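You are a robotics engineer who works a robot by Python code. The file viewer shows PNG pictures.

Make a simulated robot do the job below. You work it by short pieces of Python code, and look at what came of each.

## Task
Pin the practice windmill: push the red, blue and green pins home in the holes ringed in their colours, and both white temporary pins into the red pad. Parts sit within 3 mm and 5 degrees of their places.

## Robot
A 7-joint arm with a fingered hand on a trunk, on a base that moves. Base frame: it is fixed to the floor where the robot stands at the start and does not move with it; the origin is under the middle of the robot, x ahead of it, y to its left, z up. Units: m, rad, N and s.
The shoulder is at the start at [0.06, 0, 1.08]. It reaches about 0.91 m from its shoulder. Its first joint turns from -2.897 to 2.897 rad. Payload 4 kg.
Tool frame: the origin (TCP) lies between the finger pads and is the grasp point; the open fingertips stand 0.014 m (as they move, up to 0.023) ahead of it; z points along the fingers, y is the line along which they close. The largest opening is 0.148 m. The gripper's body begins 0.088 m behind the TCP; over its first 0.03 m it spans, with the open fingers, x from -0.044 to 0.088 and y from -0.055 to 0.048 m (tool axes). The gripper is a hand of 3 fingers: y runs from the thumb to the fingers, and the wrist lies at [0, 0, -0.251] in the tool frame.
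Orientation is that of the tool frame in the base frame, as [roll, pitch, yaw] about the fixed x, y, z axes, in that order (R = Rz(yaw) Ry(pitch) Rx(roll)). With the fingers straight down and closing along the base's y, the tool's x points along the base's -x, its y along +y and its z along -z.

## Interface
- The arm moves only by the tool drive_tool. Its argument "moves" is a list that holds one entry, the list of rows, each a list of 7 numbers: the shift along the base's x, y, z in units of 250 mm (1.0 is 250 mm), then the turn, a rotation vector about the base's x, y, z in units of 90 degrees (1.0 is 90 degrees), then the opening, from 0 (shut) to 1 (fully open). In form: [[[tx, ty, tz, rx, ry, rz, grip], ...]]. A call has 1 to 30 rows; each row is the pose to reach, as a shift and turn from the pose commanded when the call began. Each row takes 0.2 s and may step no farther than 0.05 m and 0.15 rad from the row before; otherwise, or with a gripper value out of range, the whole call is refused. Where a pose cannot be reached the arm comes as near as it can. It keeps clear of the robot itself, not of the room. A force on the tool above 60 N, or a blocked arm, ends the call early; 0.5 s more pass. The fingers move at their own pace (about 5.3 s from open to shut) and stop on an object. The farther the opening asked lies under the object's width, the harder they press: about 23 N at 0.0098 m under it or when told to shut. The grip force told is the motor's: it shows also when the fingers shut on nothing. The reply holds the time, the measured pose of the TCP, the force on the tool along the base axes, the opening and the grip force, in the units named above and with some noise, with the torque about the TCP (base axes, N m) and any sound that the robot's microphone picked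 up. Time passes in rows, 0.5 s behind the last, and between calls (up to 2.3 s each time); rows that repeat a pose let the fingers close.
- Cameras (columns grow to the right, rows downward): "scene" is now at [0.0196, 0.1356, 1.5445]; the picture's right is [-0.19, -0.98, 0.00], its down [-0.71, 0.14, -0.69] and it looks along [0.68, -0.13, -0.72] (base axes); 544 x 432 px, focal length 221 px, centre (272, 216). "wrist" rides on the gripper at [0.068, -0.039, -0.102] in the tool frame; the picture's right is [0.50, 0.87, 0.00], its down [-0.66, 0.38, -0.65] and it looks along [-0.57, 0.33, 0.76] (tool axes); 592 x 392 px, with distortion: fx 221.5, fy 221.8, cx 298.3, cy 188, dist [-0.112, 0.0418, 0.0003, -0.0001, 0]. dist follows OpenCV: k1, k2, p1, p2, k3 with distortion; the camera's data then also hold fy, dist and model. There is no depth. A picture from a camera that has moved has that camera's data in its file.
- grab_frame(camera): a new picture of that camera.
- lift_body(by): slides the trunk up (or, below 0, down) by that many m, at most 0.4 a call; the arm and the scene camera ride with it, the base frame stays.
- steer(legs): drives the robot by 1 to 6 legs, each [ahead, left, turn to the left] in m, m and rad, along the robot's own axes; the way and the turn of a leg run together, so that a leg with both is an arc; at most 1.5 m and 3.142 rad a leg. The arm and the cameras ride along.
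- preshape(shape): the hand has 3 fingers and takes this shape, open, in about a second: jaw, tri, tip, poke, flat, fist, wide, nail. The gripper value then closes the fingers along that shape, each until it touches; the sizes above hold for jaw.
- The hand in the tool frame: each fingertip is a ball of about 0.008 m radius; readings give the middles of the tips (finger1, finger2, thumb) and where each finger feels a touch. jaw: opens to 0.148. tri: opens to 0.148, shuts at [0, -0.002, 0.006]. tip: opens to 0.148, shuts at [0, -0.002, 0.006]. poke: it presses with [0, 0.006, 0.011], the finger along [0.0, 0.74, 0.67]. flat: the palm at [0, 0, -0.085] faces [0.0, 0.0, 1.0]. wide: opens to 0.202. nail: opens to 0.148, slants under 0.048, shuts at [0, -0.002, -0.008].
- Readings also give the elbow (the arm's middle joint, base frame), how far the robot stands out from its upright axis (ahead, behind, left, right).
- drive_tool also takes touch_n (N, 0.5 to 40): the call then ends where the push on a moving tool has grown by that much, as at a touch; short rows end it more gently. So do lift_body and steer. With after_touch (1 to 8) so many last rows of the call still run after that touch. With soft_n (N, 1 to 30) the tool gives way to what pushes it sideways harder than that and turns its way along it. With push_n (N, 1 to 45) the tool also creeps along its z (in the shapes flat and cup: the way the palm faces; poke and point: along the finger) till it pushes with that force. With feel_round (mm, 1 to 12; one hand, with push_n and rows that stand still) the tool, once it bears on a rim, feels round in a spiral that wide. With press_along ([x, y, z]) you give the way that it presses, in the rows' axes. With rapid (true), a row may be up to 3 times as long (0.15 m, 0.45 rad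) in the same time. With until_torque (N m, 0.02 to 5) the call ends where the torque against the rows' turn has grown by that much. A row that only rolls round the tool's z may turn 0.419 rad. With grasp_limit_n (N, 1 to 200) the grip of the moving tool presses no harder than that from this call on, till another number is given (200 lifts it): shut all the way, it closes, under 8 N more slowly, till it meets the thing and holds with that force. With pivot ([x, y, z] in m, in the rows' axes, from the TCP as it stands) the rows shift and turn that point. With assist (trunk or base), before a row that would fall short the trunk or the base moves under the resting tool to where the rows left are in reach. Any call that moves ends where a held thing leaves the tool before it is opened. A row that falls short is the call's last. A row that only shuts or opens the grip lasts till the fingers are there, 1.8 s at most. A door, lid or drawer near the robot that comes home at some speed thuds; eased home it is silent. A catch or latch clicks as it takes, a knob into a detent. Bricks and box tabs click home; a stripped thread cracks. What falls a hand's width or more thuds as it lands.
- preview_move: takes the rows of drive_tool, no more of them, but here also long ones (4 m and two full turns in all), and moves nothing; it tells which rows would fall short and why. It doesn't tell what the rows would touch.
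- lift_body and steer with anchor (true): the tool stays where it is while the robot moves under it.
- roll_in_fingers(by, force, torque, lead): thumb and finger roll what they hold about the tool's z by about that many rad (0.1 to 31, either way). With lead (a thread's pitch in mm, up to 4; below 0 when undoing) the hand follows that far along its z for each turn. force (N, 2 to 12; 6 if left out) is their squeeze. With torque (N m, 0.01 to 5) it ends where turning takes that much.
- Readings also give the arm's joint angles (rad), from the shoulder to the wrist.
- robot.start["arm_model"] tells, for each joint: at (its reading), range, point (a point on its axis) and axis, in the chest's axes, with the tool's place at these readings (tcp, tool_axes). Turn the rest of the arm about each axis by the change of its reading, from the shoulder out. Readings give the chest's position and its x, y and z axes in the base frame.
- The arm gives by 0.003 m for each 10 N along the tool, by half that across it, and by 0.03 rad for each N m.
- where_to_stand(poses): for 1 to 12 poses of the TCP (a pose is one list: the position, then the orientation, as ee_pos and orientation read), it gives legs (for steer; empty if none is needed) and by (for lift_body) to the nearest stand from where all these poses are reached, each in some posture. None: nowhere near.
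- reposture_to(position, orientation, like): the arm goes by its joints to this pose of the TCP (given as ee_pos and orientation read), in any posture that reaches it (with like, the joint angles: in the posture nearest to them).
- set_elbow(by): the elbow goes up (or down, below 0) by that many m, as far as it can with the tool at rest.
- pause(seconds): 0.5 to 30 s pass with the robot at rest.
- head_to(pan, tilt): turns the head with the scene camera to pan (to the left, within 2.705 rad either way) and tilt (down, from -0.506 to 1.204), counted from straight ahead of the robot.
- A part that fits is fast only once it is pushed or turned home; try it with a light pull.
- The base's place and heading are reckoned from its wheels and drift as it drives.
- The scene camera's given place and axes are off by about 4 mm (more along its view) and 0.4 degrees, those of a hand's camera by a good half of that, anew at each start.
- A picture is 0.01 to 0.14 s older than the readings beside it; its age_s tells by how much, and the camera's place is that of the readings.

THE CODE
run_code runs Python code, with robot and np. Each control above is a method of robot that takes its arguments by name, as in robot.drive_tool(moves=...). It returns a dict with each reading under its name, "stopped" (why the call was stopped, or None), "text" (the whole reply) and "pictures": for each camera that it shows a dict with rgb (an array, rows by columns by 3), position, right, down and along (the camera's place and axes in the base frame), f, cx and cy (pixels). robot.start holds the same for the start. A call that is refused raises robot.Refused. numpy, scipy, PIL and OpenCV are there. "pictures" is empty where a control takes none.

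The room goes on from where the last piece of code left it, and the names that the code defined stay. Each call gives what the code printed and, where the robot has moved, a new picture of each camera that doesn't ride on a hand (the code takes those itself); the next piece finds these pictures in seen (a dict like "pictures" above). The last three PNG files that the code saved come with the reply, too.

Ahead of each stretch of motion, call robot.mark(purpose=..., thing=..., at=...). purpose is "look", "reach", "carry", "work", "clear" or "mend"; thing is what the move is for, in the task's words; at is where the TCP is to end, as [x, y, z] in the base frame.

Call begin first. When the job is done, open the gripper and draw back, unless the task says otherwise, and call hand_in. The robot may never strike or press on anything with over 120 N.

Request:
begin()

```text
The code runs in /workdir/runs/start0.
clock: 0.0
ee_pos: [0.2999, -0.1748, 1.1021]
orientation: [3.141, -0.001, 3.141]
contact_force: [0.8, 0.1, 0.7]
torque: [0.02, 0.02, 0.01]
opening: 0.148
gripper_force: 0.1
shape: jaw
fingertips: [[0.0718, 0.0417, 0.0061], [-0.0708, 0.0412, 0.0063], [-0.0004, -0.0821, 0.0059]]
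joint angles: [-0.091, -0.218, -0.616, 2.061, -0.131, 1.262, -2.044]
elbow: [0.0191, -0.0268, 1.4186]
trunk travel left (down, up): [-0.515, 0.075]
robot x, y, heading: [0.0, -0.0009, -0.004]
stands out: [0.383, 0.285, 0.324, 0.266]
chest position: [0.0005, -0.0006, 1.0801]
chest axes: [[1.0, 0.0, 0.0], [0.0, 1.0, 0.0], [0.0, 0.0, 1.0]]
head pan, tilt: [-0.19, 0.808]
at 0 s; pictures: scene
```

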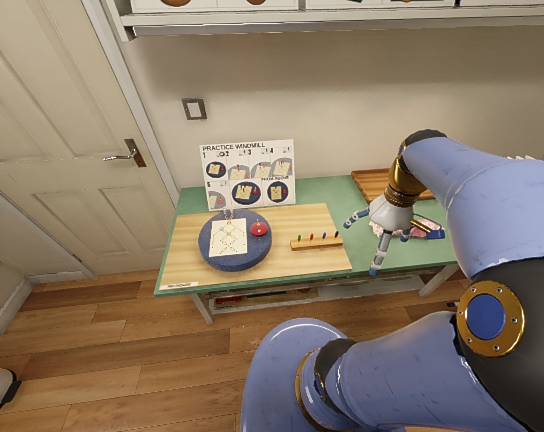

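```python
from PIL import Image
import cv2
print(robot.start.keys())
print(robot.start['arm_model'])
r=robot.grab_frame(camera='scene')
p=r['pictures']['scene']
print({k:v for k,v in p.items() if k!='rgb'})
def crop(p,box,s,name):
    im=Image.fromarray(p['rgb'] if isinstance(p,dict) else p).crop(box)
    im=im.resize((int(im.width*s),int(im.height*s)),Image.LANCZOS); im.save(name)
crop(p,(150,125,370,300),5,'a.png')
r=robot.grab_frame(camera='wrist')
w=r['pictures']['wrist']
print({k:v for k,v in w.items() if k!='rgb'})
crop(w,(0,0,592,392),2,'b.png')
```

```text
dict_keys(['stopped', 'text', 'clock', 'ee_pos', 'orientation', 'contact_force', 'torque', 'opening', 'gripper_force', 'shape', 'fingertips', 'joint angles', 'elbow', 'trunk travel left (down, up)', 'robot x, y, heading', 'stands out', 'chest position', 'chest axes', 'head pan, tilt', 'pictures', 'arm_model'])
{'at': [-0.09023, -0.21834, -0.61523, 2.06088, -0.1316, 1.26257, -2.0443], 'range': [[-2.86234, 2.86234], [-1.46608, 2.05949], [-2.56563, 2.56563], [0.03491, 2.56563], [-2.86234, 2.86234], [-2.00713, 2.00713], [-3.00197, 3.00197]], 'point': [[0.06, 0.0, -0.1617], [0.06, 0.0, 0.0002], [0.0382, -0.002, 0.0988], [0.0183, -0.025, 0.3353], [0.1137, -0.0792, 0.3383], [0.3001, -0.1748, 0.2716], [0.3001, -0.1748, 0.2016]], 'axis': [[0.0, 0.0, -1.0], [-0.0901, 0.9959, 0.0], [-0.2157, -0.0195, 0.9763], [0.4876, 0.8641, 0.125], [0.848, -0.4346, -0.3034], [0.4561, 0.8899, 0.0], [-0.0001, 0.0, -1.0]], 'slides': [False, False, False, False, False, False, False], 'tcp': [0.3001, -0.1748, 0.0209], 'tool_axes': [[-1.0, 0.0001, 0.0001], [0.0001, 1.0, 0.0], [-0.0001, 0.0, -1.0]]}
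{'position': array([0.0196, 0.1356, 1.5445]), 'right': array([-0.1891, -0.982 ,  0.    ]), 'down': array([-0.7101,  0.1368, -0.6907]), 'along': array([ 0.6783, -0.1307, -0.7231]), 'f': 220.6, 'cx': 272.0, 'cy': 216.0, 'age_s': 0.022}
{'position': array([ 0.2316, -0.2154,  1.2025]), 'right': array([-0.4995,  0.8663, -0.0011]), 'down': array([0.655 , 0.3786, 0.6539]), 'along': array([ 0.5668,  0.3259, -0.7566]), 'f': 221.5, 'cx': 298.3, 'cy': 188.0, 'fy': 221.8, 'dist': array([-1.12e-01,  4.18e-02,  3.00e-04, -1.00e-04,  0.00e+00]), 'model': 'radial', 'age_s': 0.025}
at 0 s; pictures: a.png, b.png
```

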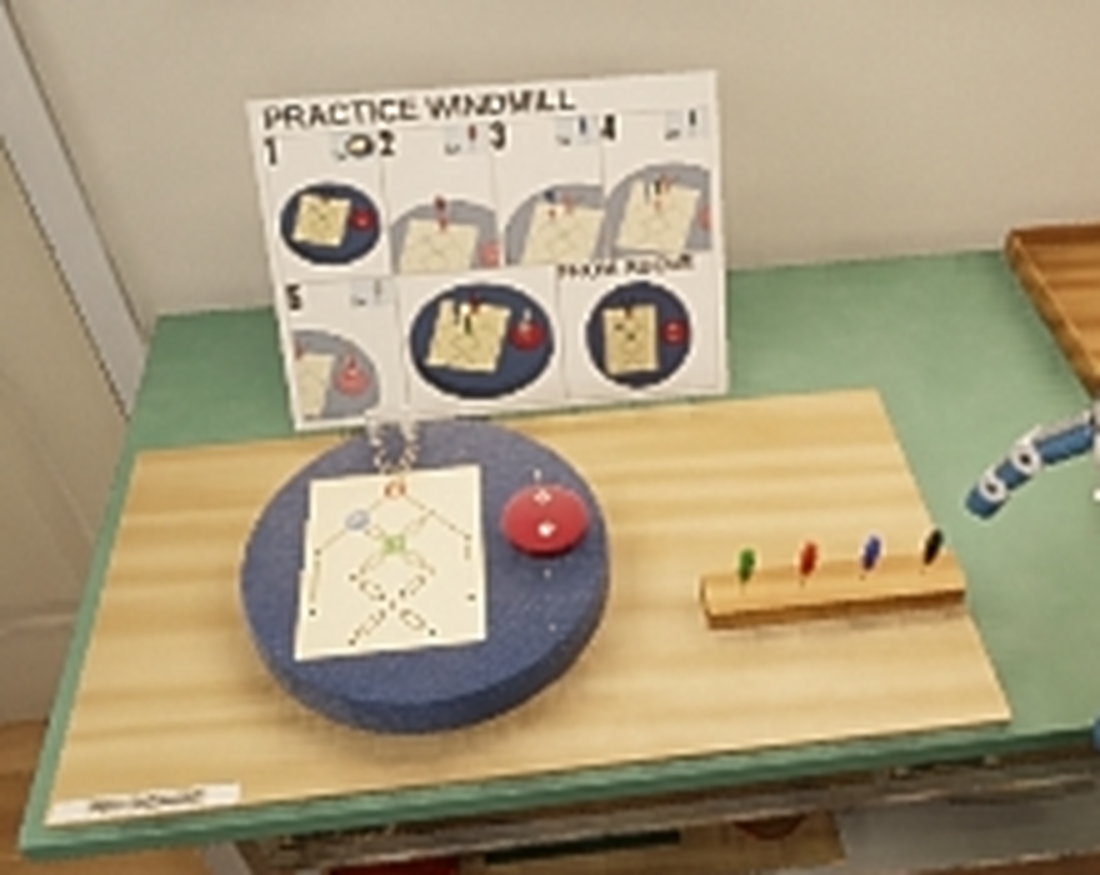

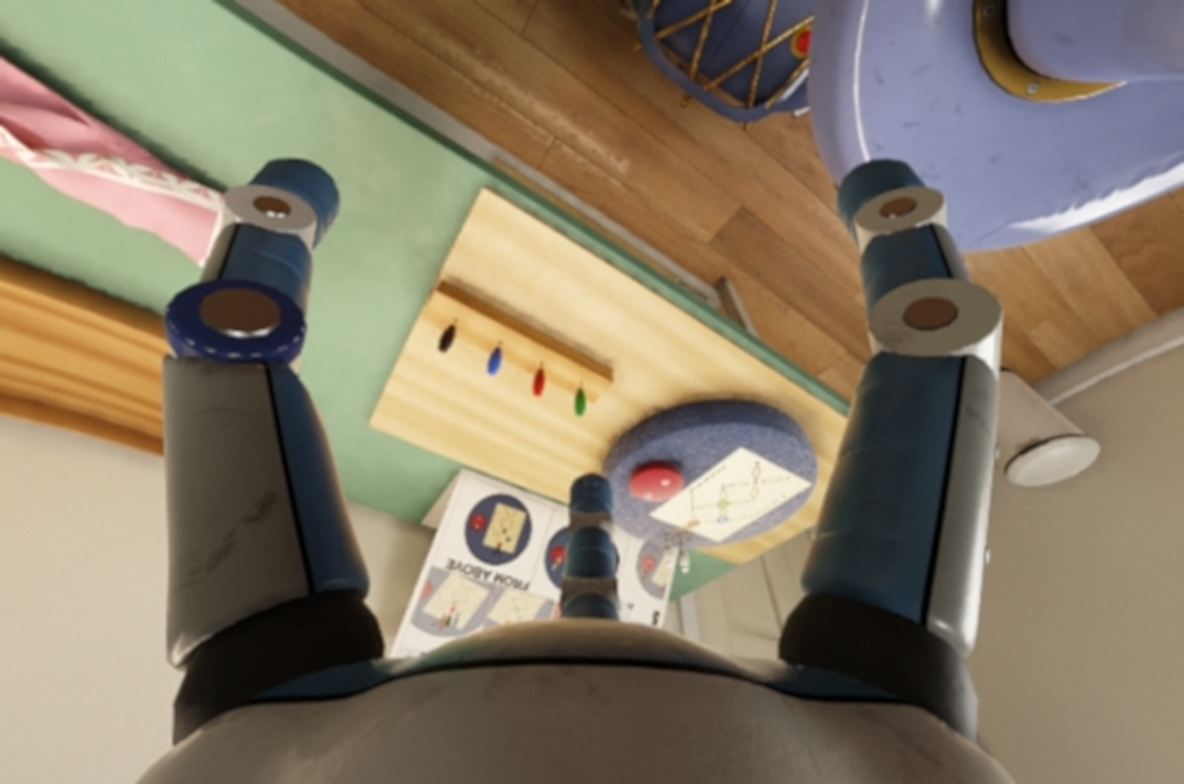

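```python
def grab(cam,n=6):
    ps=[robot.grab_frame(camera=cam)['pictures'][cam] for i in range(n)]
    p=dict(ps[-1]); p['rgbf']=np.mean([q['rgb'].astype(float) for q in ps],0); p['rgb']=p['rgbf'].round().astype(np.uint8)
    for k in ('position','right','down','along'): p[k]=np.mean([q[k] for q in ps],0)
    return p
def ray(p,uv):
    K=np.array([[p['f'],0,p['cx']],[0,p.get('fy',p['f']),p['cy']],[0,0,1.]])
    d=np.array(p.get('dist',np.zeros(5)),float)
    x,y=cv2.undistortPointsIter(np.array([[uv]],float),K,d,None,None,(3,100,1e-10))[0,0]
    v=x*p['right']+y*p['down']+p['along']; return v/np.linalg.norm(v)
def proj(p,X):
    X=np.atleast_2d(X)-p['position']
    c=np.stack([X@p['right'],X@p['down'],X@p['along']],1)
    K=np.array([[p['f'],0,p['cx']],[0,p.get('fy',p['f']),p['cy']],[0,0,1.]])
    d=np.array(p.get('dist',np.zeros(5)),float)
    return cv2.projectPoints(c,np.zeros(3),np.zeros(3),K,d)[0][:,0].squeeze()
def tri(obs):
    A=np.zeros((3,3));b=np.zeros(3)
    for p,uv in obs:
        v=ray(p,uv);M=np.eye(3)-np.outer(v,v);A+=M;b+=M@p['position']
    X=np.linalg.solve(A,b)
    return X,[np.round(proj(p,X)-uv,1) for p,uv in obs]
def onz(p,uv,z):
    v=ray(p,uv);return p['position']+v*(z-p['position'][2])/v[2]
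from PIL import ImageDraw
def crop(p,box,s,name,grid=10,marks=None):
    im=Image.fromarray(p['rgb'] if isinstance(p,dict) else p).crop(box)
    im=im.resize((int(im.width*s),int(im.height*s)),Image.BICUBIC)
    d=ImageDraw.Draw(im)
    if grid:
        for u in range((box[0]//grid+1)*grid,box[2],grid):
            x=(u-box[0]+.5)*s; d.line([(x,0),(x,8)],fill=(255,0,255)); d.text((x+2,8),str(u),fill=(255,0,255))
        for v in range((box[1]//grid+1)*grid,box[3],grid):
            y=(v-box[1]+.5)*s; d.line([(0,y),(8,y)],fill=(255,0,255)); d.text((10,y-5),str(v),fill=(255,0,255))
    if marks is not None:
        for u,v in marks:
            x=(u-box[0]+.5)*s;y=(v-box[1]+.5)*s
            d.line([(x-4,y),(x+4,y)],fill=(0,255,255)); d.line([(x,y-4),(x,y+4)],fill=(0,255,255))
    im.save(name)
np.set_printoptions(precision=4,suppress=True)
S0=grab('scene',10);W0=grab('wrist',10)
print(robot.grab_frame(camera='scene')['text'])
crop(S0,(195,135,305,215),10,'a.png')
crop(S0,(195,200,355,275),8,'b.png')
crop(W0,(200,130,420,330),5,'c.png')
```

```text
taken
at 0 s; pictures: a.png, b.png, c.png
```

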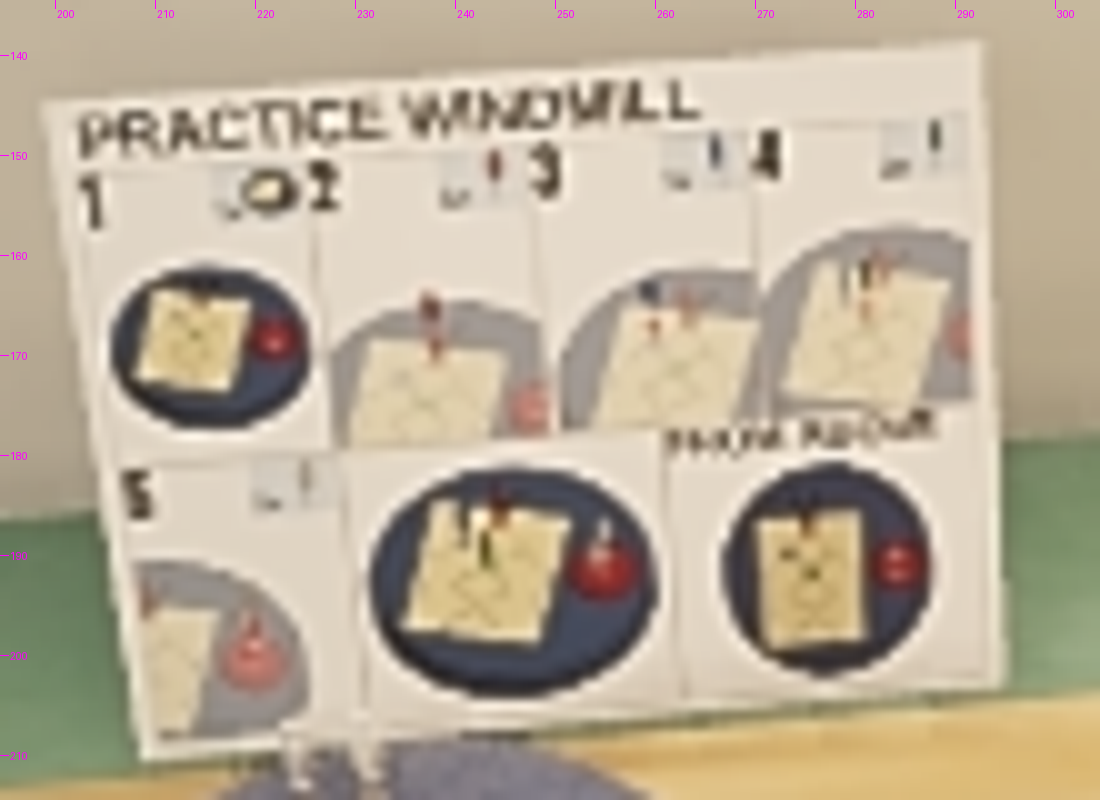

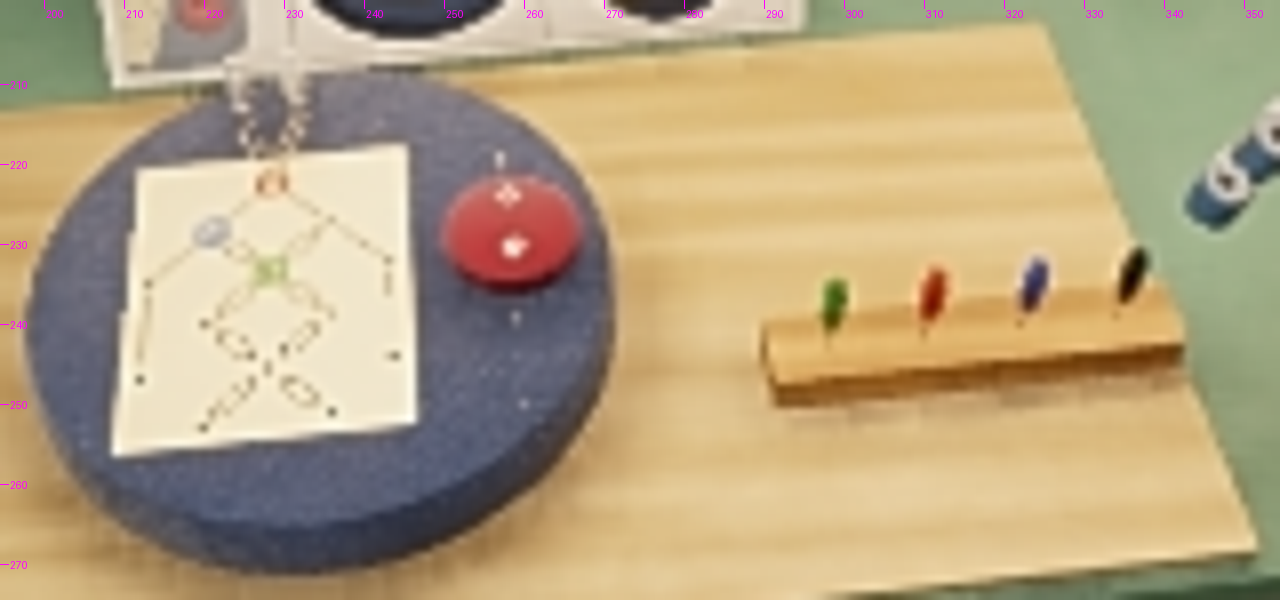

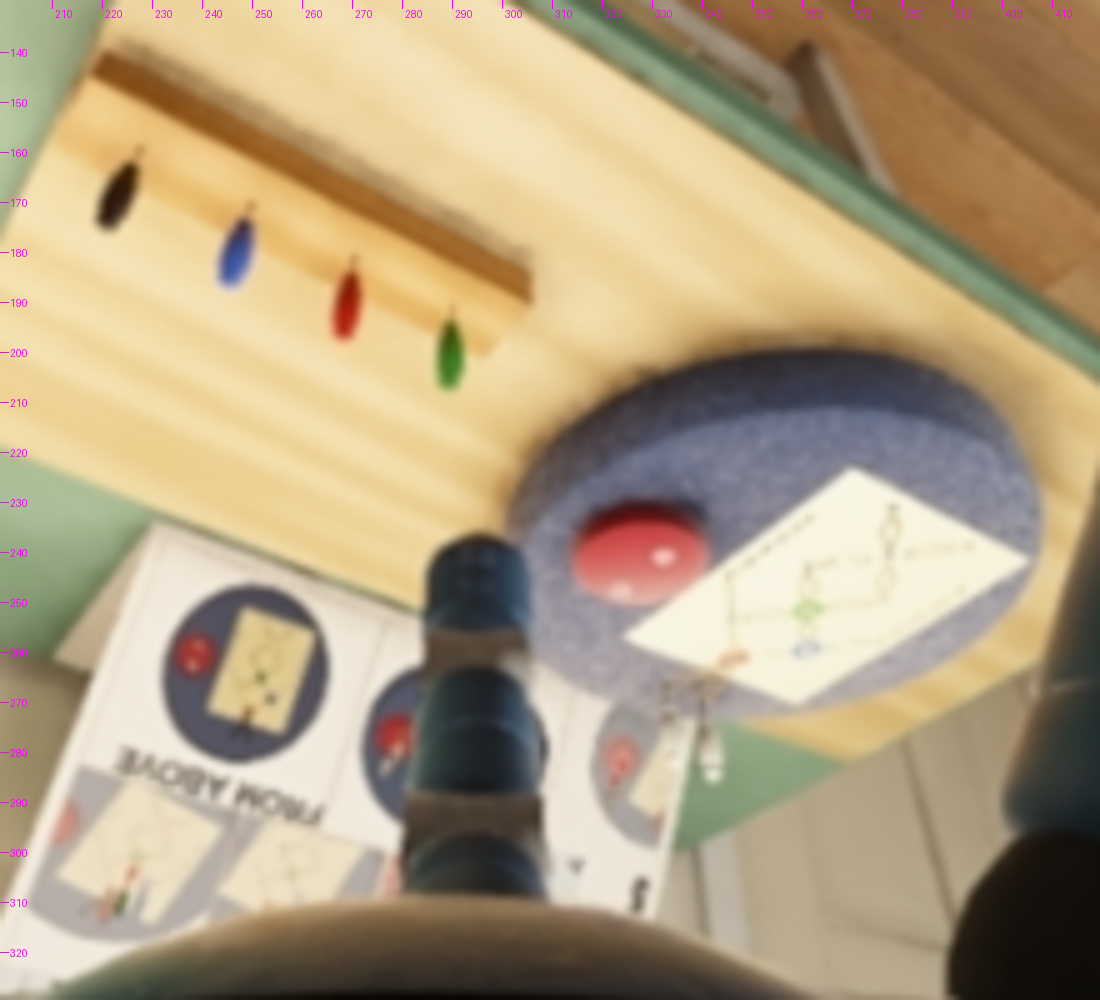

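```python
pts={'gbase':((298,242.5),(290,191)),'rbase':((310,241),(270.3,181)),'bbase':((322,239.8),(249.8,170.5)),'kbase':((334,238.5),(227.5,159.5)),
'ghead':((298.7,237.3),(289.6,200.6)),'rhead':((311.1,236.2),(268.8,190.6)),'bhead':((323.7,235),(246.8,180)),'khead':((336,233.8),(223,168.6)),
'rring':((228.4,222.3),(346.2,261.2)),'bring':((221,228.3),(360.8,259.5)),'gring':((228.1,233.3),(361.2,251.3)),
'pad1':((258,223.6),(324,247.5)),'pad2':((258.6,230.2),(332.3,240.8)),
'c1':((245.4,217.3),(324,256.7)),'c2':((211.5,220.6),(359,270.7)),'c3':((208.3,256.5),(405.5,241.8)),'c4':((246.6,252.2),(370,222.8)),
'w1':((223.8,208),(342,283)),'w2':((231,207.5),(334.5,281)),'board':((351.7,268.3),(242,93))}
for k,(a,b) in pts.items(): print(k,*tri([(S0,a),(W0,b)]))
crop(S0,(210,195,270,240),18,'a.png',5)
crop(W0,(310,235,375,295),16,'b.png',5)
```

```text
gbase [ 0.5247 -0.0678  0.8325] [array([ 0. , -0.2]), array([ 0.2, -0.3])]
rbase [ 0.5231 -0.1177  0.8307] [array([ 0., -0.]), array([ 0., -0.])]
bbase [ 0.5192 -0.1671  0.8309] [array([0., 0.]), array([-0.1,  0.1])]
kbase [ 0.5158 -0.2172  0.8313] [array([0. , 0.1]), array([-0.1,  0.1])]
ghead [ 0.5251 -0.068   0.8641] [array([ 0., -0.]), array([-0.,  0.])]
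rhead [ 0.5226 -0.1179  0.8625] [array([ 0. , -0.1]), array([ 0. , -0.1])]
bhead [ 0.5177 -0.1679  0.8641] [array([ 0., -0.]), array([ 0. , -0.1])]
khead [ 0.5144 -0.218   0.864 ] [array([ 0. , -0.1]), array([ 0. , -0.1])]
rring [0.6649 0.1977 0.8569] [array([ 0. , -0.3]), array([ 0.2, -0.4])]
bring [0.6363 0.2293 0.8576] [array([ 0. , -0.3]), array([ 0.2, -0.3])]
gring [0.6041 0.2023 0.8572] [array([ 0. , -0.1]), array([ 0.1, -0.2])]
pad1 [0.6121 0.0789 0.8804] [array([ 0. , -0.1]), array([ 0.1, -0.1])]
pad2 [0.5792 0.0814 0.879 ] [array([ 0. , -0.2]), array([ 0.2, -0.3])]
c1 [0.6762 0.1248 0.859 ] [array([0., 0.]), array([-0. ,  0.1])]
c2 [0.6876 0.2671 0.8584] [array([ 0.1, -0.4]), array([ 0.3, -0.5])]
c3 [0.5092 0.2796 0.8572] [array([-0. , -0.5]), array([ 0.3, -0.6])]
c4 [0.4997 0.1395 0.8568] [array([ 0. , -0.1]), array([ 0.1, -0.1])]
w1 [0.7072 0.2077 0.9034] [array([ 0.1, -0.5]), array([ 0.4, -0.6])]
w2 [0.7034 0.1777 0.9052] [array([ 0.1, -0.7]), array([ 0.5, -0.8])]
board [ 0.3863 -0.2407  0.808 ] [array([0., 0.]), array([-0.,  0.])]
at 0 s; pictures: a.png, b.png
```

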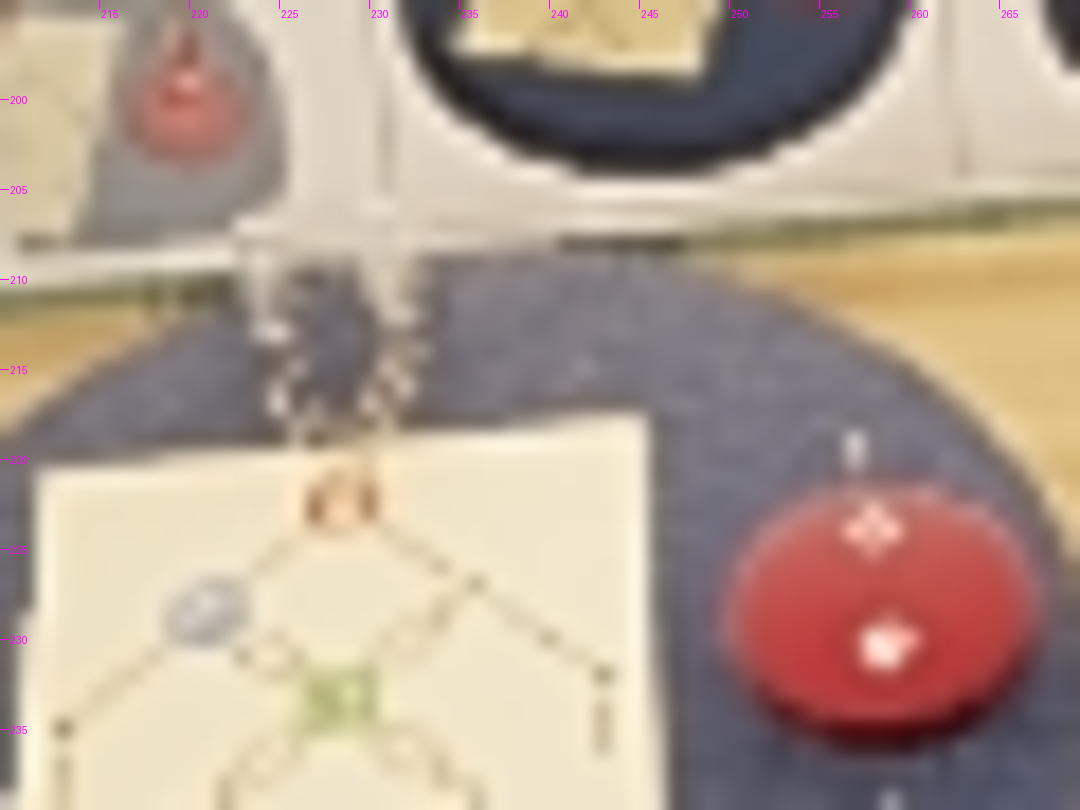

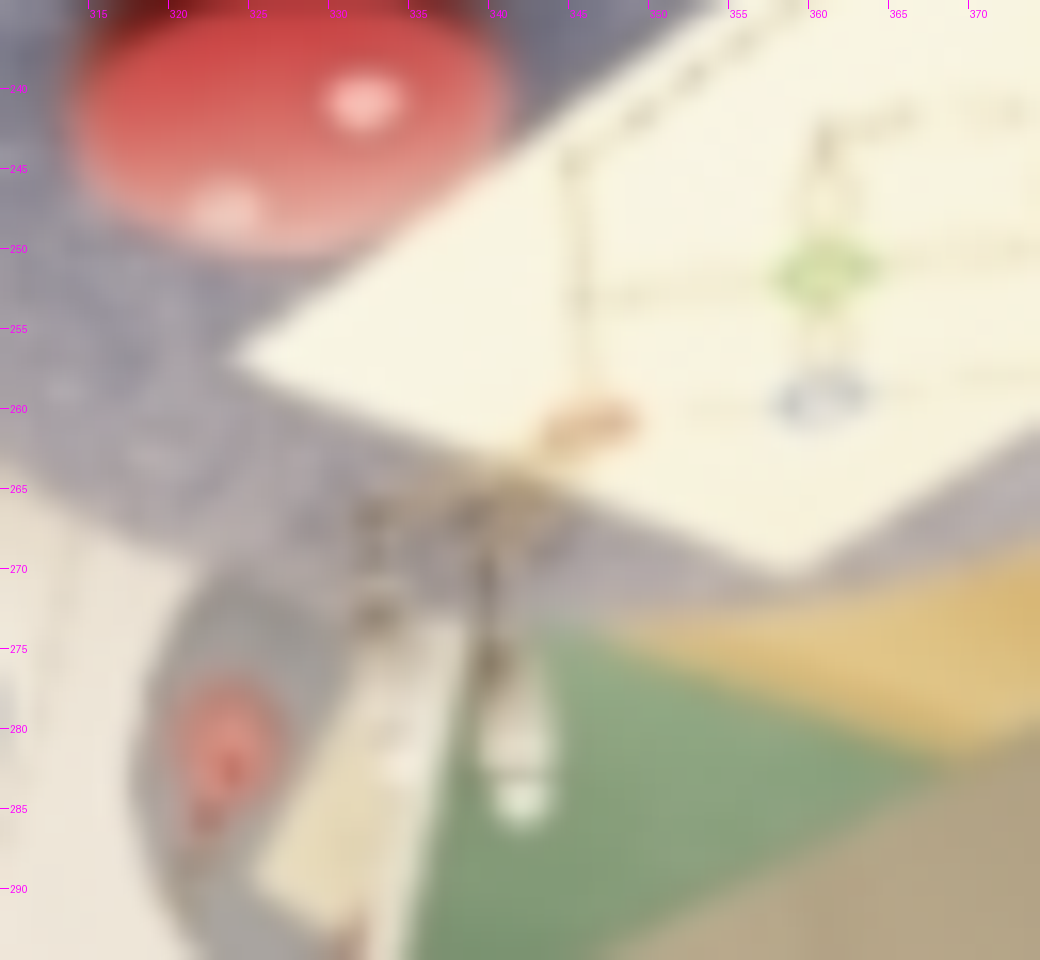

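```python
O=[np.pi,0,np.pi]
P=[[0.5226,-0.118,0.865],[0.5226,-0.118,0.96],[0.518,-0.168,0.865],[0.665,0.198,0.87],[0.665,0.198,0.97],[0.636,0.229,0.97],[0.707,0.208,0.89],[0.707,0.208,0.98],[0.58,0.08,0.98]]
print(robot.where_to_stand(poses=[p+O for p in P])['text'])
for name,uv,z in [('card bl',(208.5,210.5),0.80),('card br',(295,203),0.80),('table fl',(154,294),0.80),('table fr',(365,271),0.80),('table bl',(181,188),0.8),('leg',(210,323),0),('leg2',(424,295),0),('base front',(290,318),0.25),('base front',(290,318),0.15)]:
    print(name,onz(S0,uv,z))
print(tri([(S0,(295,203)),(W0,(230,233.5))]))
print(tri([(S0,(262,178.5)),(W0,(263,293))]))
crop(S0,(140,240,470,432),3.5,'a.png',20)
```

```text
legs: [[0.15, 0.075, 0.0]]
by: 0.0
card bl [0.8111 0.2923 0.8   ]
card br [ 0.7838 -0.1275  0.8   ]
table fl [0.4263 0.4765 0.8   ]
table fr [ 0.3701 -0.289   0.8   ]
table bl [1.0113 0.4367 0.8   ]
leg [0.5845 0.4445 0.    ]
leg2 [ 0.487  -1.0713  0.    ]
base front [ 0.435  -0.0477  0.25  ]
base front [ 0.4671 -0.0618  0.15  ]
(array([ 0.7856, -0.1284,  0.8006]), [array([ 0.1, -0.4]), array([ 0.4, -0.5])])
(array([0.8544, 0.0222, 0.9193]), [array([ 0.1, -0.2]), array([ 0.2, -0.2])])
at 0 s; pictures: scene, a.png
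```

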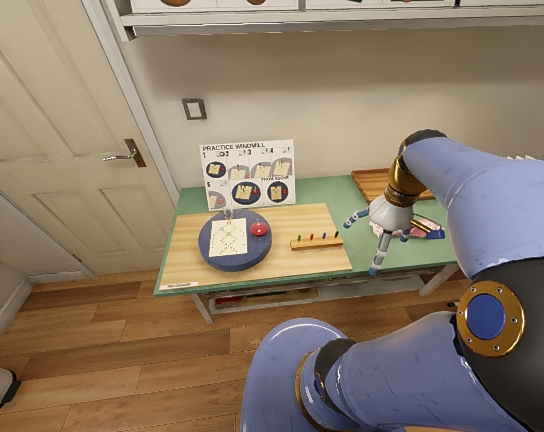

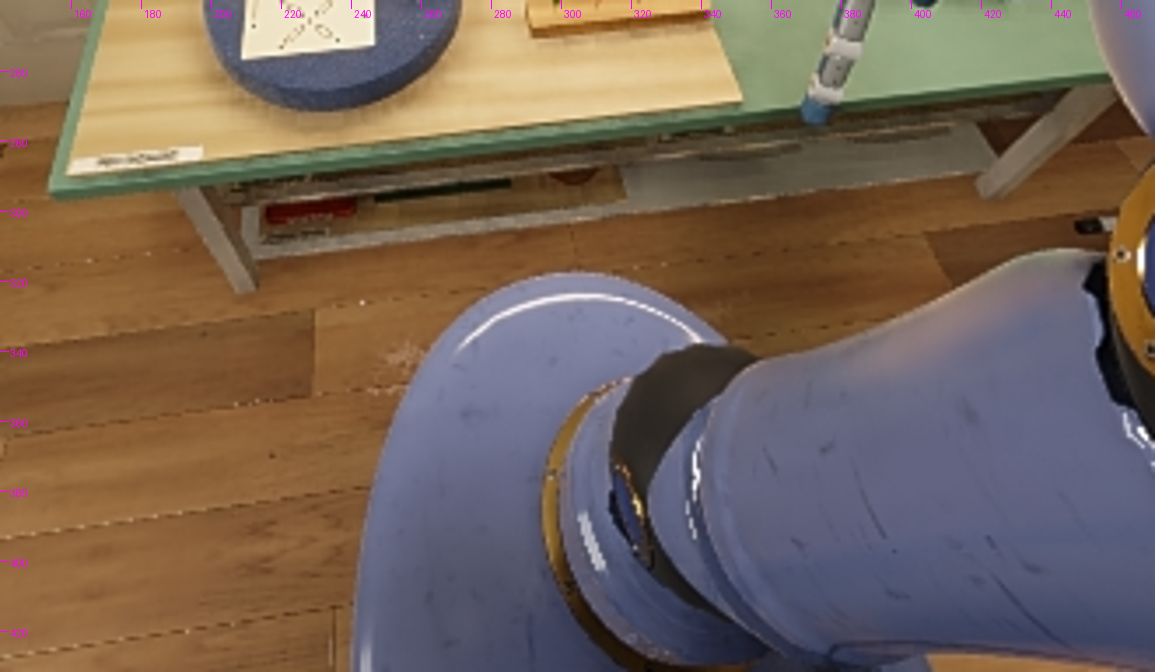

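```python
so=[(240.5,420),(246,380),(256,348),(270,329),(290,319),(310,318),(330,325),(346,337)]
wo=[(408,10),(406,45),(419,85),(480,124),(520,123),(555,116),(590,104)]
for z in (0.8,0.86,0.9):
    print(z);print(np.array([onz(S0,u,z)[:2] for u in so]).T);print(np.array([onz(W0,u,z)[:2] for u in wo]).T)
cur=np.array(robot.start['ee_pos'])
for t in P:
    d=(np.array(t)-cur)/0.25
    print(t,robot.preview_move(moves=[[list(d)+[0,0,0,1]]])['text'])
for dx,dy in [(0.1,0.075),(0.12,0.075),(0.1,0.12),(0.08,0.12),(0.12,0.12)]:
    for t in P[6:8]:
        d=(np.array(t)-cur-[dx,dy,0])/0.25
        print(dx,dy,t,robot.preview_move(moves=[[list(d)+[0,0,0,1]]])['text'])
```

```text
0.8
[[ 0.0462  0.1236  0.1946  0.2383  0.2555  0.2463  0.2139  0.1719]
 [ 0.21    0.1878  0.1503  0.0998  0.031  -0.0334 -0.0891 -0.1246]]
[[ 0.1506  0.1844  0.2165  0.2003  0.1558  0.1152  0.078 ]
 [-0.0752 -0.0437  0.023   0.1913  0.2614  0.3043  0.3285]]
0.86
[[ 0.044   0.1152  0.1805  0.2206  0.2365  0.228   0.1982  0.1596]
 [ 0.204   0.1836  0.1491  0.1027  0.0394 -0.0198 -0.071  -0.1036]]
[[ 0.1627  0.1915  0.2187  0.205   0.1671  0.1326  0.1009]
 [-0.0961 -0.0693 -0.0126  0.1307  0.1903  0.2268  0.2474]]
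0.9
[[ 0.0426  0.1096  0.1711  0.2089  0.2238  0.2158  0.1878  0.1514]
 [ 0.2     0.1808  0.1483  0.1046  0.045  -0.0107 -0.0589 -0.0896]]
[[ 0.1707  0.1961  0.2202  0.2081  0.1746  0.1441  0.1161]
 [-0.11   -0.0864 -0.0363  0.0903  0.143   0.1751  0.1934]]
[0.5226, -0.118, 0.865] every row is in reach
fingertips at the last pose, as now bent (base frame): [[0.452, -0.077, 0.858], [0.594, -0.077, 0.858], [0.523, -0.2, 0.858]]
[0.5226, -0.118, 0.96] every row is in reach
fingertips at the last pose, as now bent (base frame): [[0.452, -0.077, 0.953], [0.594, -0.077, 0.953], [0.523, -0.2, 0.953]]
[0.518, -0.168, 0.865] every row is in reach
fingertips at the last pose, as now bent (base frame): [[0.447, -0.127, 0.858], [0.589, -0.127, 0.858], [0.518, -0.25, 0.858]]
[0.665, 0.198, 0.87] every row is in reach
fingertips at the last pose, as now bent (base frame): [[0.594, 0.239, 0.863], [0.736, 0.239, 0.863], [0.665, 0.116, 0.863]]
[0.665, 0.198, 0.97] every row is in reach
fingertips at the last pose, as now bent (base frame): [[0.594, 0.239, 0.963], [0.736, 0.239, 0.963], [0.665, 0.116, 0.963]]
[0.636, 0.229, 0.97] every row is in reach
fingertips at the last pose, as now bent (base frame): [[0.565, 0.27, 0.963], [0.707, 0.27, 0.963], [0.636, 0.147, 0.963]]
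[0.707, 0.208, 0.89] would fall short: row 1 (row 1: the arm is stretched; short by 0.023 m and 0.0 rad; no clear posture reaches the last pose from here; it does with the base 0.1 m ahead and 0.0 to the left; it does with the tool turned by [0.367, -0.367, 0.0] rad about the base axes; with assist the robot looks for a place from which the rows are in reach)
fingertips at the last pose, as now bent (base frame): [[0.636, 0.249, 0.883], [0.778, 0.249, 0.883], [0.707, 0.126, 0.883]]
[0.707, 0.208, 0.98] would fall short: row 1 (row 1: the arm is stretched; short by 0.04 m and 0.0 rad; no clear posture reaches the last pose from here; it does with the base 0.1 m ahead and 0.0 to the left; it does with the tool turned by [0.367, -0.367, 0.0] rad about the base axes; with assist the robot looks for a place from which the rows are in reach)
fingertips at the last pose, as now bent (base frame): [[0.636, 0.249, 0.973], [0.778, 0.249, 0.973], [0.707, 0.126, 0.973]]
[0.58, 0.08, 0.98] every row is in reach
fingertips at the last pose, as now bent (base frame): [[0.509, 0.121, 0.973], [0.651, 0.121, 0.973], [0.58, -0.002, 0.973]]
0.1 0.075 [0.707, 0.208, 0.89] every row is in reach
fingertips at the last pose, as now bent (base frame): [[0.536, 0.174, 0.883], [0.678, 0.174, 0.883], [0.607, 0.051, 0.883]]
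0.1 0.075 [0.707, 0.208, 0.98] every row is in reach
fingertips at the last pose, as now bent (base frame): [[0.536, 0.174, 0.973], [0.678, 0.174, 0.973], [0.607, 0.051, 0.973]]
0.12 0.075 [0.707, 0.208, 0.89] every row is in reach
fingertips at the last pose, as now bent (base frame): [[0.516, 0.174, 0.883], [0.658, 0.174, 0.883], [0.587, 0.051, 0.883]]
0.12 0.075 [0.707, 0.208, 0.98] every row is in reach
fingertips at the last pose, as now bent (base frame): [[0.516, 0.174, 0.973], [0.658, 0.174, 0.973], [0.587, 0.051, 0.973]]
0.1 0.12 [0.707, 0.208, 0.89] every row is in reach
fingertips at the last pose, as now bent (base frame): [[0.536, 0.129, 0.883], [0.678, 0.129, 0.883], [0.607, 0.006, 0.883]]
0.1 0.12 [0.707, 0.208, 0.98] every row is in reach
fingertips at the last pose, as now bent (base frame): [[0.536, 0.129, 0.973], [0.678, 0.129, 0.973], [0.607, 0.006, 0.973]]
0.08 0.12 [0.707, 0.208, 0.89] every row is in reach
fingertips at the last pose, as now bent (base frame): [[0.556, 0.129, 0.883], [0.698, 0.129, 0.883], [0.627, 0.006, 0.883]]
0.08 0.12 [0.707, 0.208, 0.98] every row is in reach
fingertips at the last pose, as now bent (base frame): [[0.556, 0.129, 0.973], [0.698, 0.129, 0.973], [0.627, 0.006, 0.973]]
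0.12 0.12 [0.707, 0.208, 0.89] every row is in reach
fingertips at the last pose, as now bent (base frame): [[0.516, 0.129, 0.883], [0.658, 0.129, 0.883], [0.587, 0.006, 0.883]]
0.12 0.12 [0.707, 0.208, 0.98] every row is in reach
fingertips at the last pose, as now bent (base frame): [[0.516, 0.129, 0.973], [0.658, 0.129, 0.973], [0.587, 0.006, 0.973]]
at 0 s; pictures: scene
```

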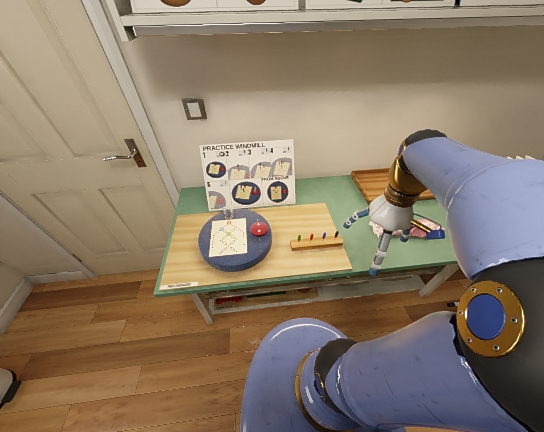

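```python
robot.mark(purpose='reach',thing='red pin',at=[0.5226,-0.118,0.868])
r=robot.steer(legs=[[0.10,0.075,0.0]])
print(r['text'])
last=r
S1=grab('scene',10);W1=grab('wrist',10)
crop(W1,(0,0,592,392),2,'b.png',50)
crop(S1,(200,130,420,310),5.5,'a.png',10)
```

```text
clock: 1.5
ee_pos: [0.3997, -0.0968, 1.1]
orientation: [3.141, -0.001, 3.14]
contact_force: [0.8, -0.3, 1.0]
torque: [0.02, 0.04, 0.0]
opening: 0.148
gripper_force: 0.2
shape: jaw
fingertips: [[0.0718, 0.0417, 0.0061], [-0.0708, 0.0412, 0.0063], [-0.0004, -0.0821, 0.0059]]
joint angles: [-0.091, -0.218, -0.614, 2.061, -0.131, 1.262, -2.044]
elbow: [0.1197, 0.054, 1.4154]
trunk travel left (down, up): [-0.515, 0.075]
robot x, y, heading: [0.0999, 0.077, -0.001]
stands out: [0.383, 0.346, 0.324, 0.323]
chest position: [0.1004, 0.0772, 1.08]
chest axes: [[1.0, -0.0009, -0.0003], [0.0009, 1.0, -0.0002], [0.0003, 0.0002, 1.0]]
head pan, tilt: [-0.19, 0.808]
at 2 s; pictures: scene, b.png, a.png
```

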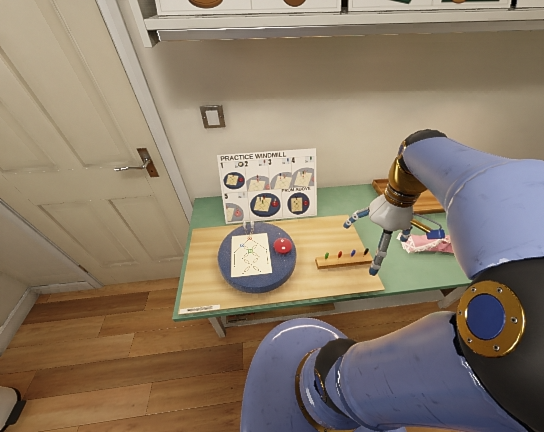

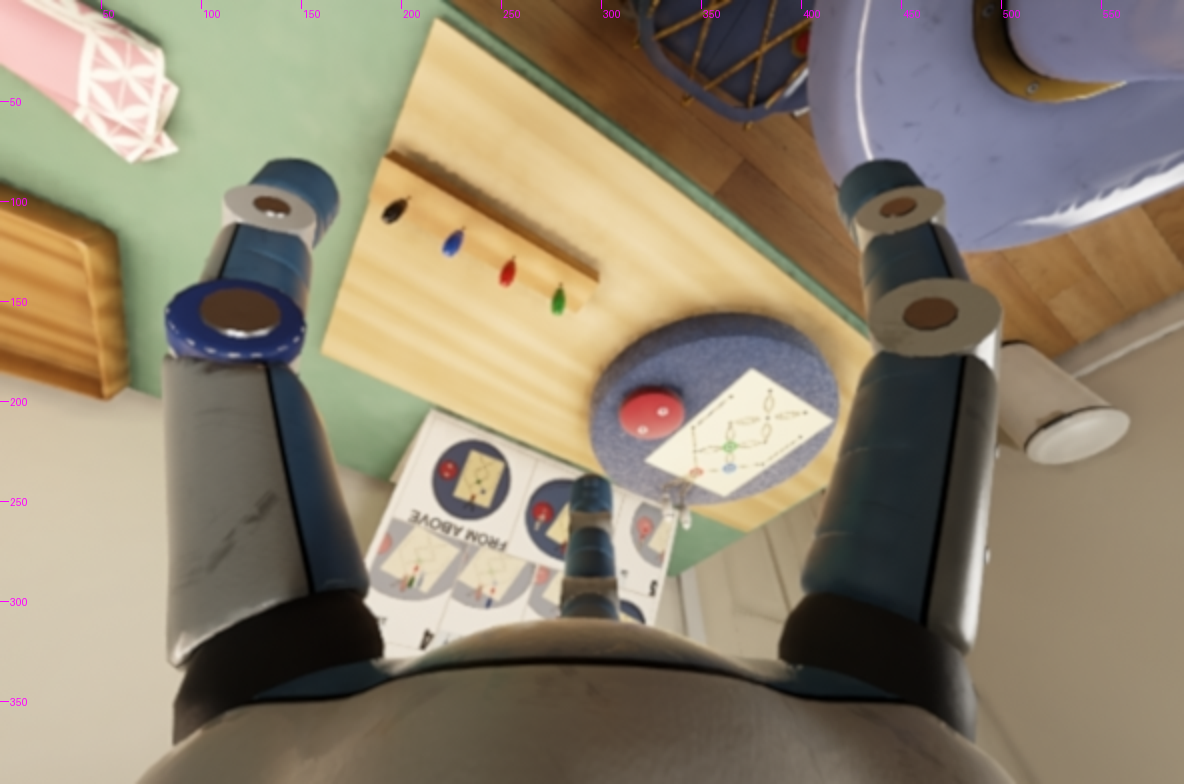

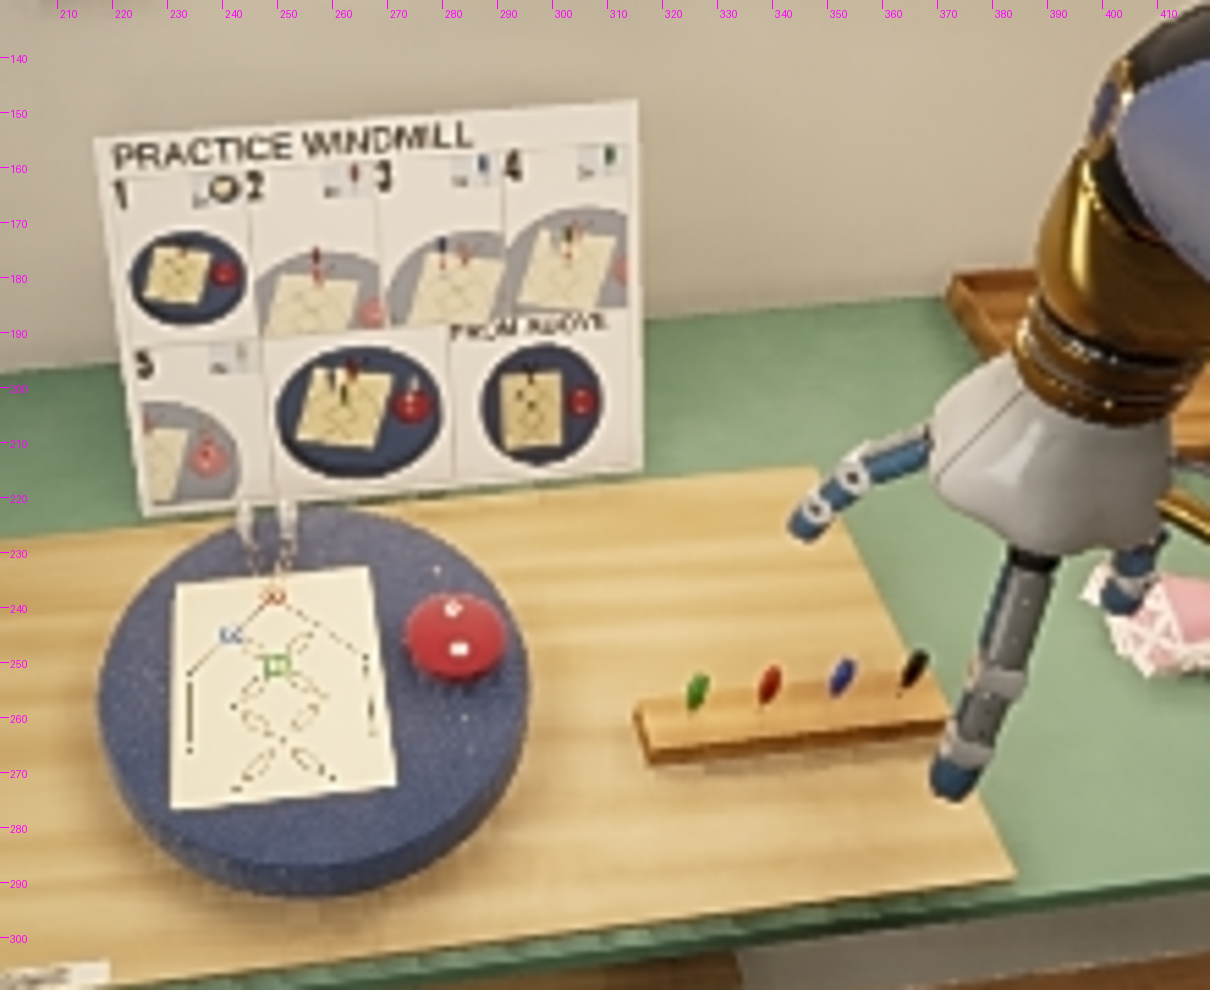

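```python
from scipy.spatial.transform import Rotation as Rot
def Rof(r): return Rot.from_euler('xyz',r['orientation'])
R0=Rot.from_euler('xyz',[np.pi,0,np.pi])
G=[1.0]
def brief(r):
    print('\n'.join(l for l in r['text'].split('\n') if not l.startswith(('chest axes','head pan','stands out','trunk travel','elbow','shape'))))
def rows(d,rv=(0,0,0),g=None,n=None,hold=0,step=0.025):
    d=np.array(d,float);rv=np.array(rv,float)
    if g is None:g=G[0]
    if n is None:n=int(max(2,np.ceil(np.linalg.norm(d)/step),np.ceil(np.linalg.norm(rv)/0.08)))
    out=[]
    for i in range(1,n+1):
        t=i/n;s=t*t*(3-2*t)
        out.append([float(x) for x in list(d*s/0.25)+list(rv*s/(np.pi/2))+[g]])
    return out+[out[-1]]*hold
def drive(rw,**k):
    global last
    r=robot.drive_tool(moves=[rw],**k);G[0]=rw[-1][6];last=r;brief(r);return r
def move(d,rv=(0,0,0),g=None,n=None,hold=0,step=0.025,**k): return drive(rows(d,rv,g,n,hold,step),**k)
views={}
def snap(name,n=8):
    w=grab('wrist',n);w['r']=last;views[name]=w;return w
W1['r']=last;views['W1']=W1
print(tri([(S1,(339.5,254)),(W1,(253.5,136))]))
t=np.array([0.5226,-0.118,0.935])
move(t-np.array(last['ee_pos']),g=0.25,n=18)
W2=snap('W2')
crop(W2,(0,0,592,392),2,'b.png',50)
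```

```text
(array([ 0.5206, -0.1156,  0.8656]), [array([0., 0.]), array([-0.,  0.])])
clock: 5.5
ee_pos: [0.5208, -0.1182, 0.936]
orientation: [3.141, -0.001, 3.14]
contact_force: [0.6, 0.4, -0.4]
torque: [-0.04, 0.0, 0.02]
opening: 0.0364
gripper_force: 0.1
fingertips: [[0.0217, 0.0131, 0.0054], [-0.0221, 0.0125, 0.0057], [-0.0002, -0.0271, 0.006]]
joint angles: [0.023, 0.41, -0.564, 1.972, 0.291, 0.84, -2.318]
joints allow a turn about the tool's z of: [6.109, -0.873]
robot x, y, heading: [0.0995, 0.0767, -0.001]
chest position: [0.0997, 0.0777, 1.081]
at 6 s; pictures: scene, b.png
```

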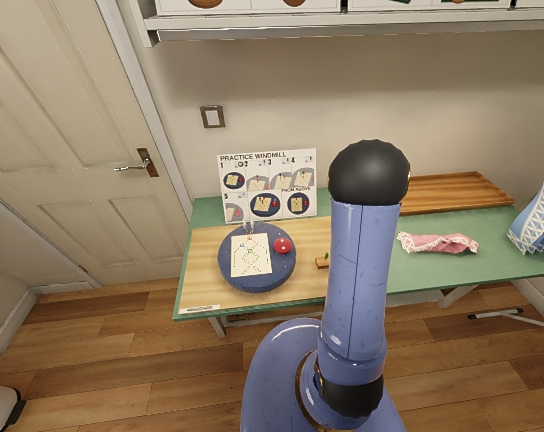

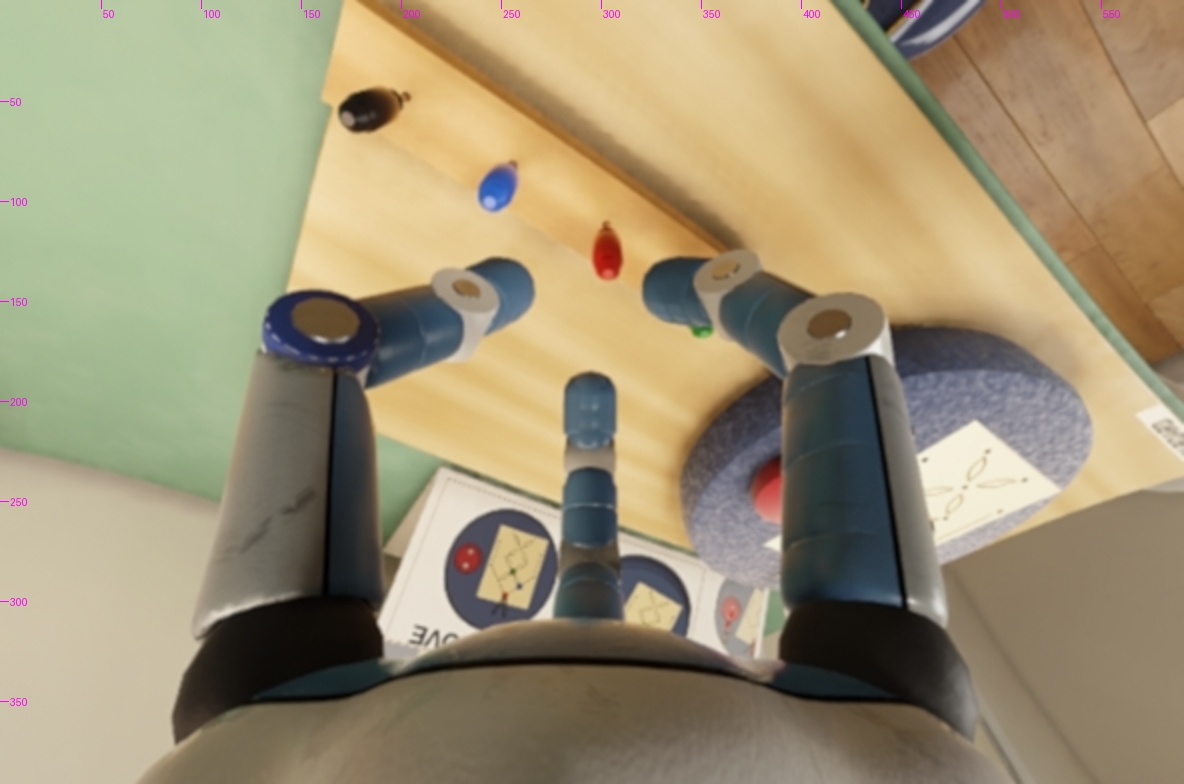

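```python
def toolcam(w):
    r=w['r'];R=Rof(r).as_matrix();p=np.array(r['ee_pos'])
    return R.T@(w['position']-p),R.T@w['right'],R.T@w['down'],R.T@w['along']
W0['r']=robot.start
for w in (W0,W1,W2):
    print(toolcam(w))
def T2B(r,x): return np.array(r['ee_pos'])+Rof(r).apply(x)
m=list(proj(W2,T2B(last,last['fingertips'])))+list(proj(W2,T2B(last,[[0,0,0],[0,0,0.05],[0,0,0.1]])))
print(np.array(m))
crop(W2,(220,70,370,230),7,'a.png',10,m)
crop(W2,(190,225,400,330),6,'c.png',10)
m=list(proj(W1,T2B(W1['r'],W1['r']['fingertips'])))
print(np.array(m))
crop(W1,(100,60,500,280),3,'b.png',20,m)
print(tri([(W1,(253.5,136)),(W2,(303.3,126))]))
print(tri([(W1,(226,121)),(W2,(248.5,93.3))]))
print(tri([(W1,(196.7,105)),(W2,(184.5,54.2))]))
```

```text
(array([ 0.0684, -0.0406, -0.1004]), array([0.5   , 0.866 , 0.0021]), array([-0.6541,  0.3794, -0.6543]), array([-0.5674,  0.3258,  0.7562]))
(array([ 0.0684, -0.0407, -0.1024]), array([0.4999, 0.866 , 0.0006]), array([-0.6552,  0.3786, -0.6537]), array([-0.5664,  0.3264,  0.7567]))
(array([ 0.0685, -0.0384, -0.102 ]), array([ 0.5004,  0.8659, -0.0006]), array([-0.6553,  0.3782, -0.6538]), array([-0.5659,  0.3275,  0.7566]))
[[335.6359 152.6284]
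 [296.3716 200.2914]
 [254.7338 150.3851]
 [296.4679 175.5784]
 [296.8531 135.1582]
 [297.0967 110.2428]]
[[441.4747 105.9363]
 [299.9738 248.019 ]
 [160.951  107.0363]]
(array([ 0.515 , -0.1159,  0.8767]), [array([0.1, 0.4]), array([-0.2, -0.9])])
(array([ 0.5151, -0.1639,  0.8703]), [array([0.6, 0.5]), array([-1.3, -1.2])])
(array([ 0.5148, -0.215 ,  0.8632]), [array([ 0.6, -0.1]), array([-1.3,  0.1])])
at 6 s; pictures: a.png, c.png, b.png
```

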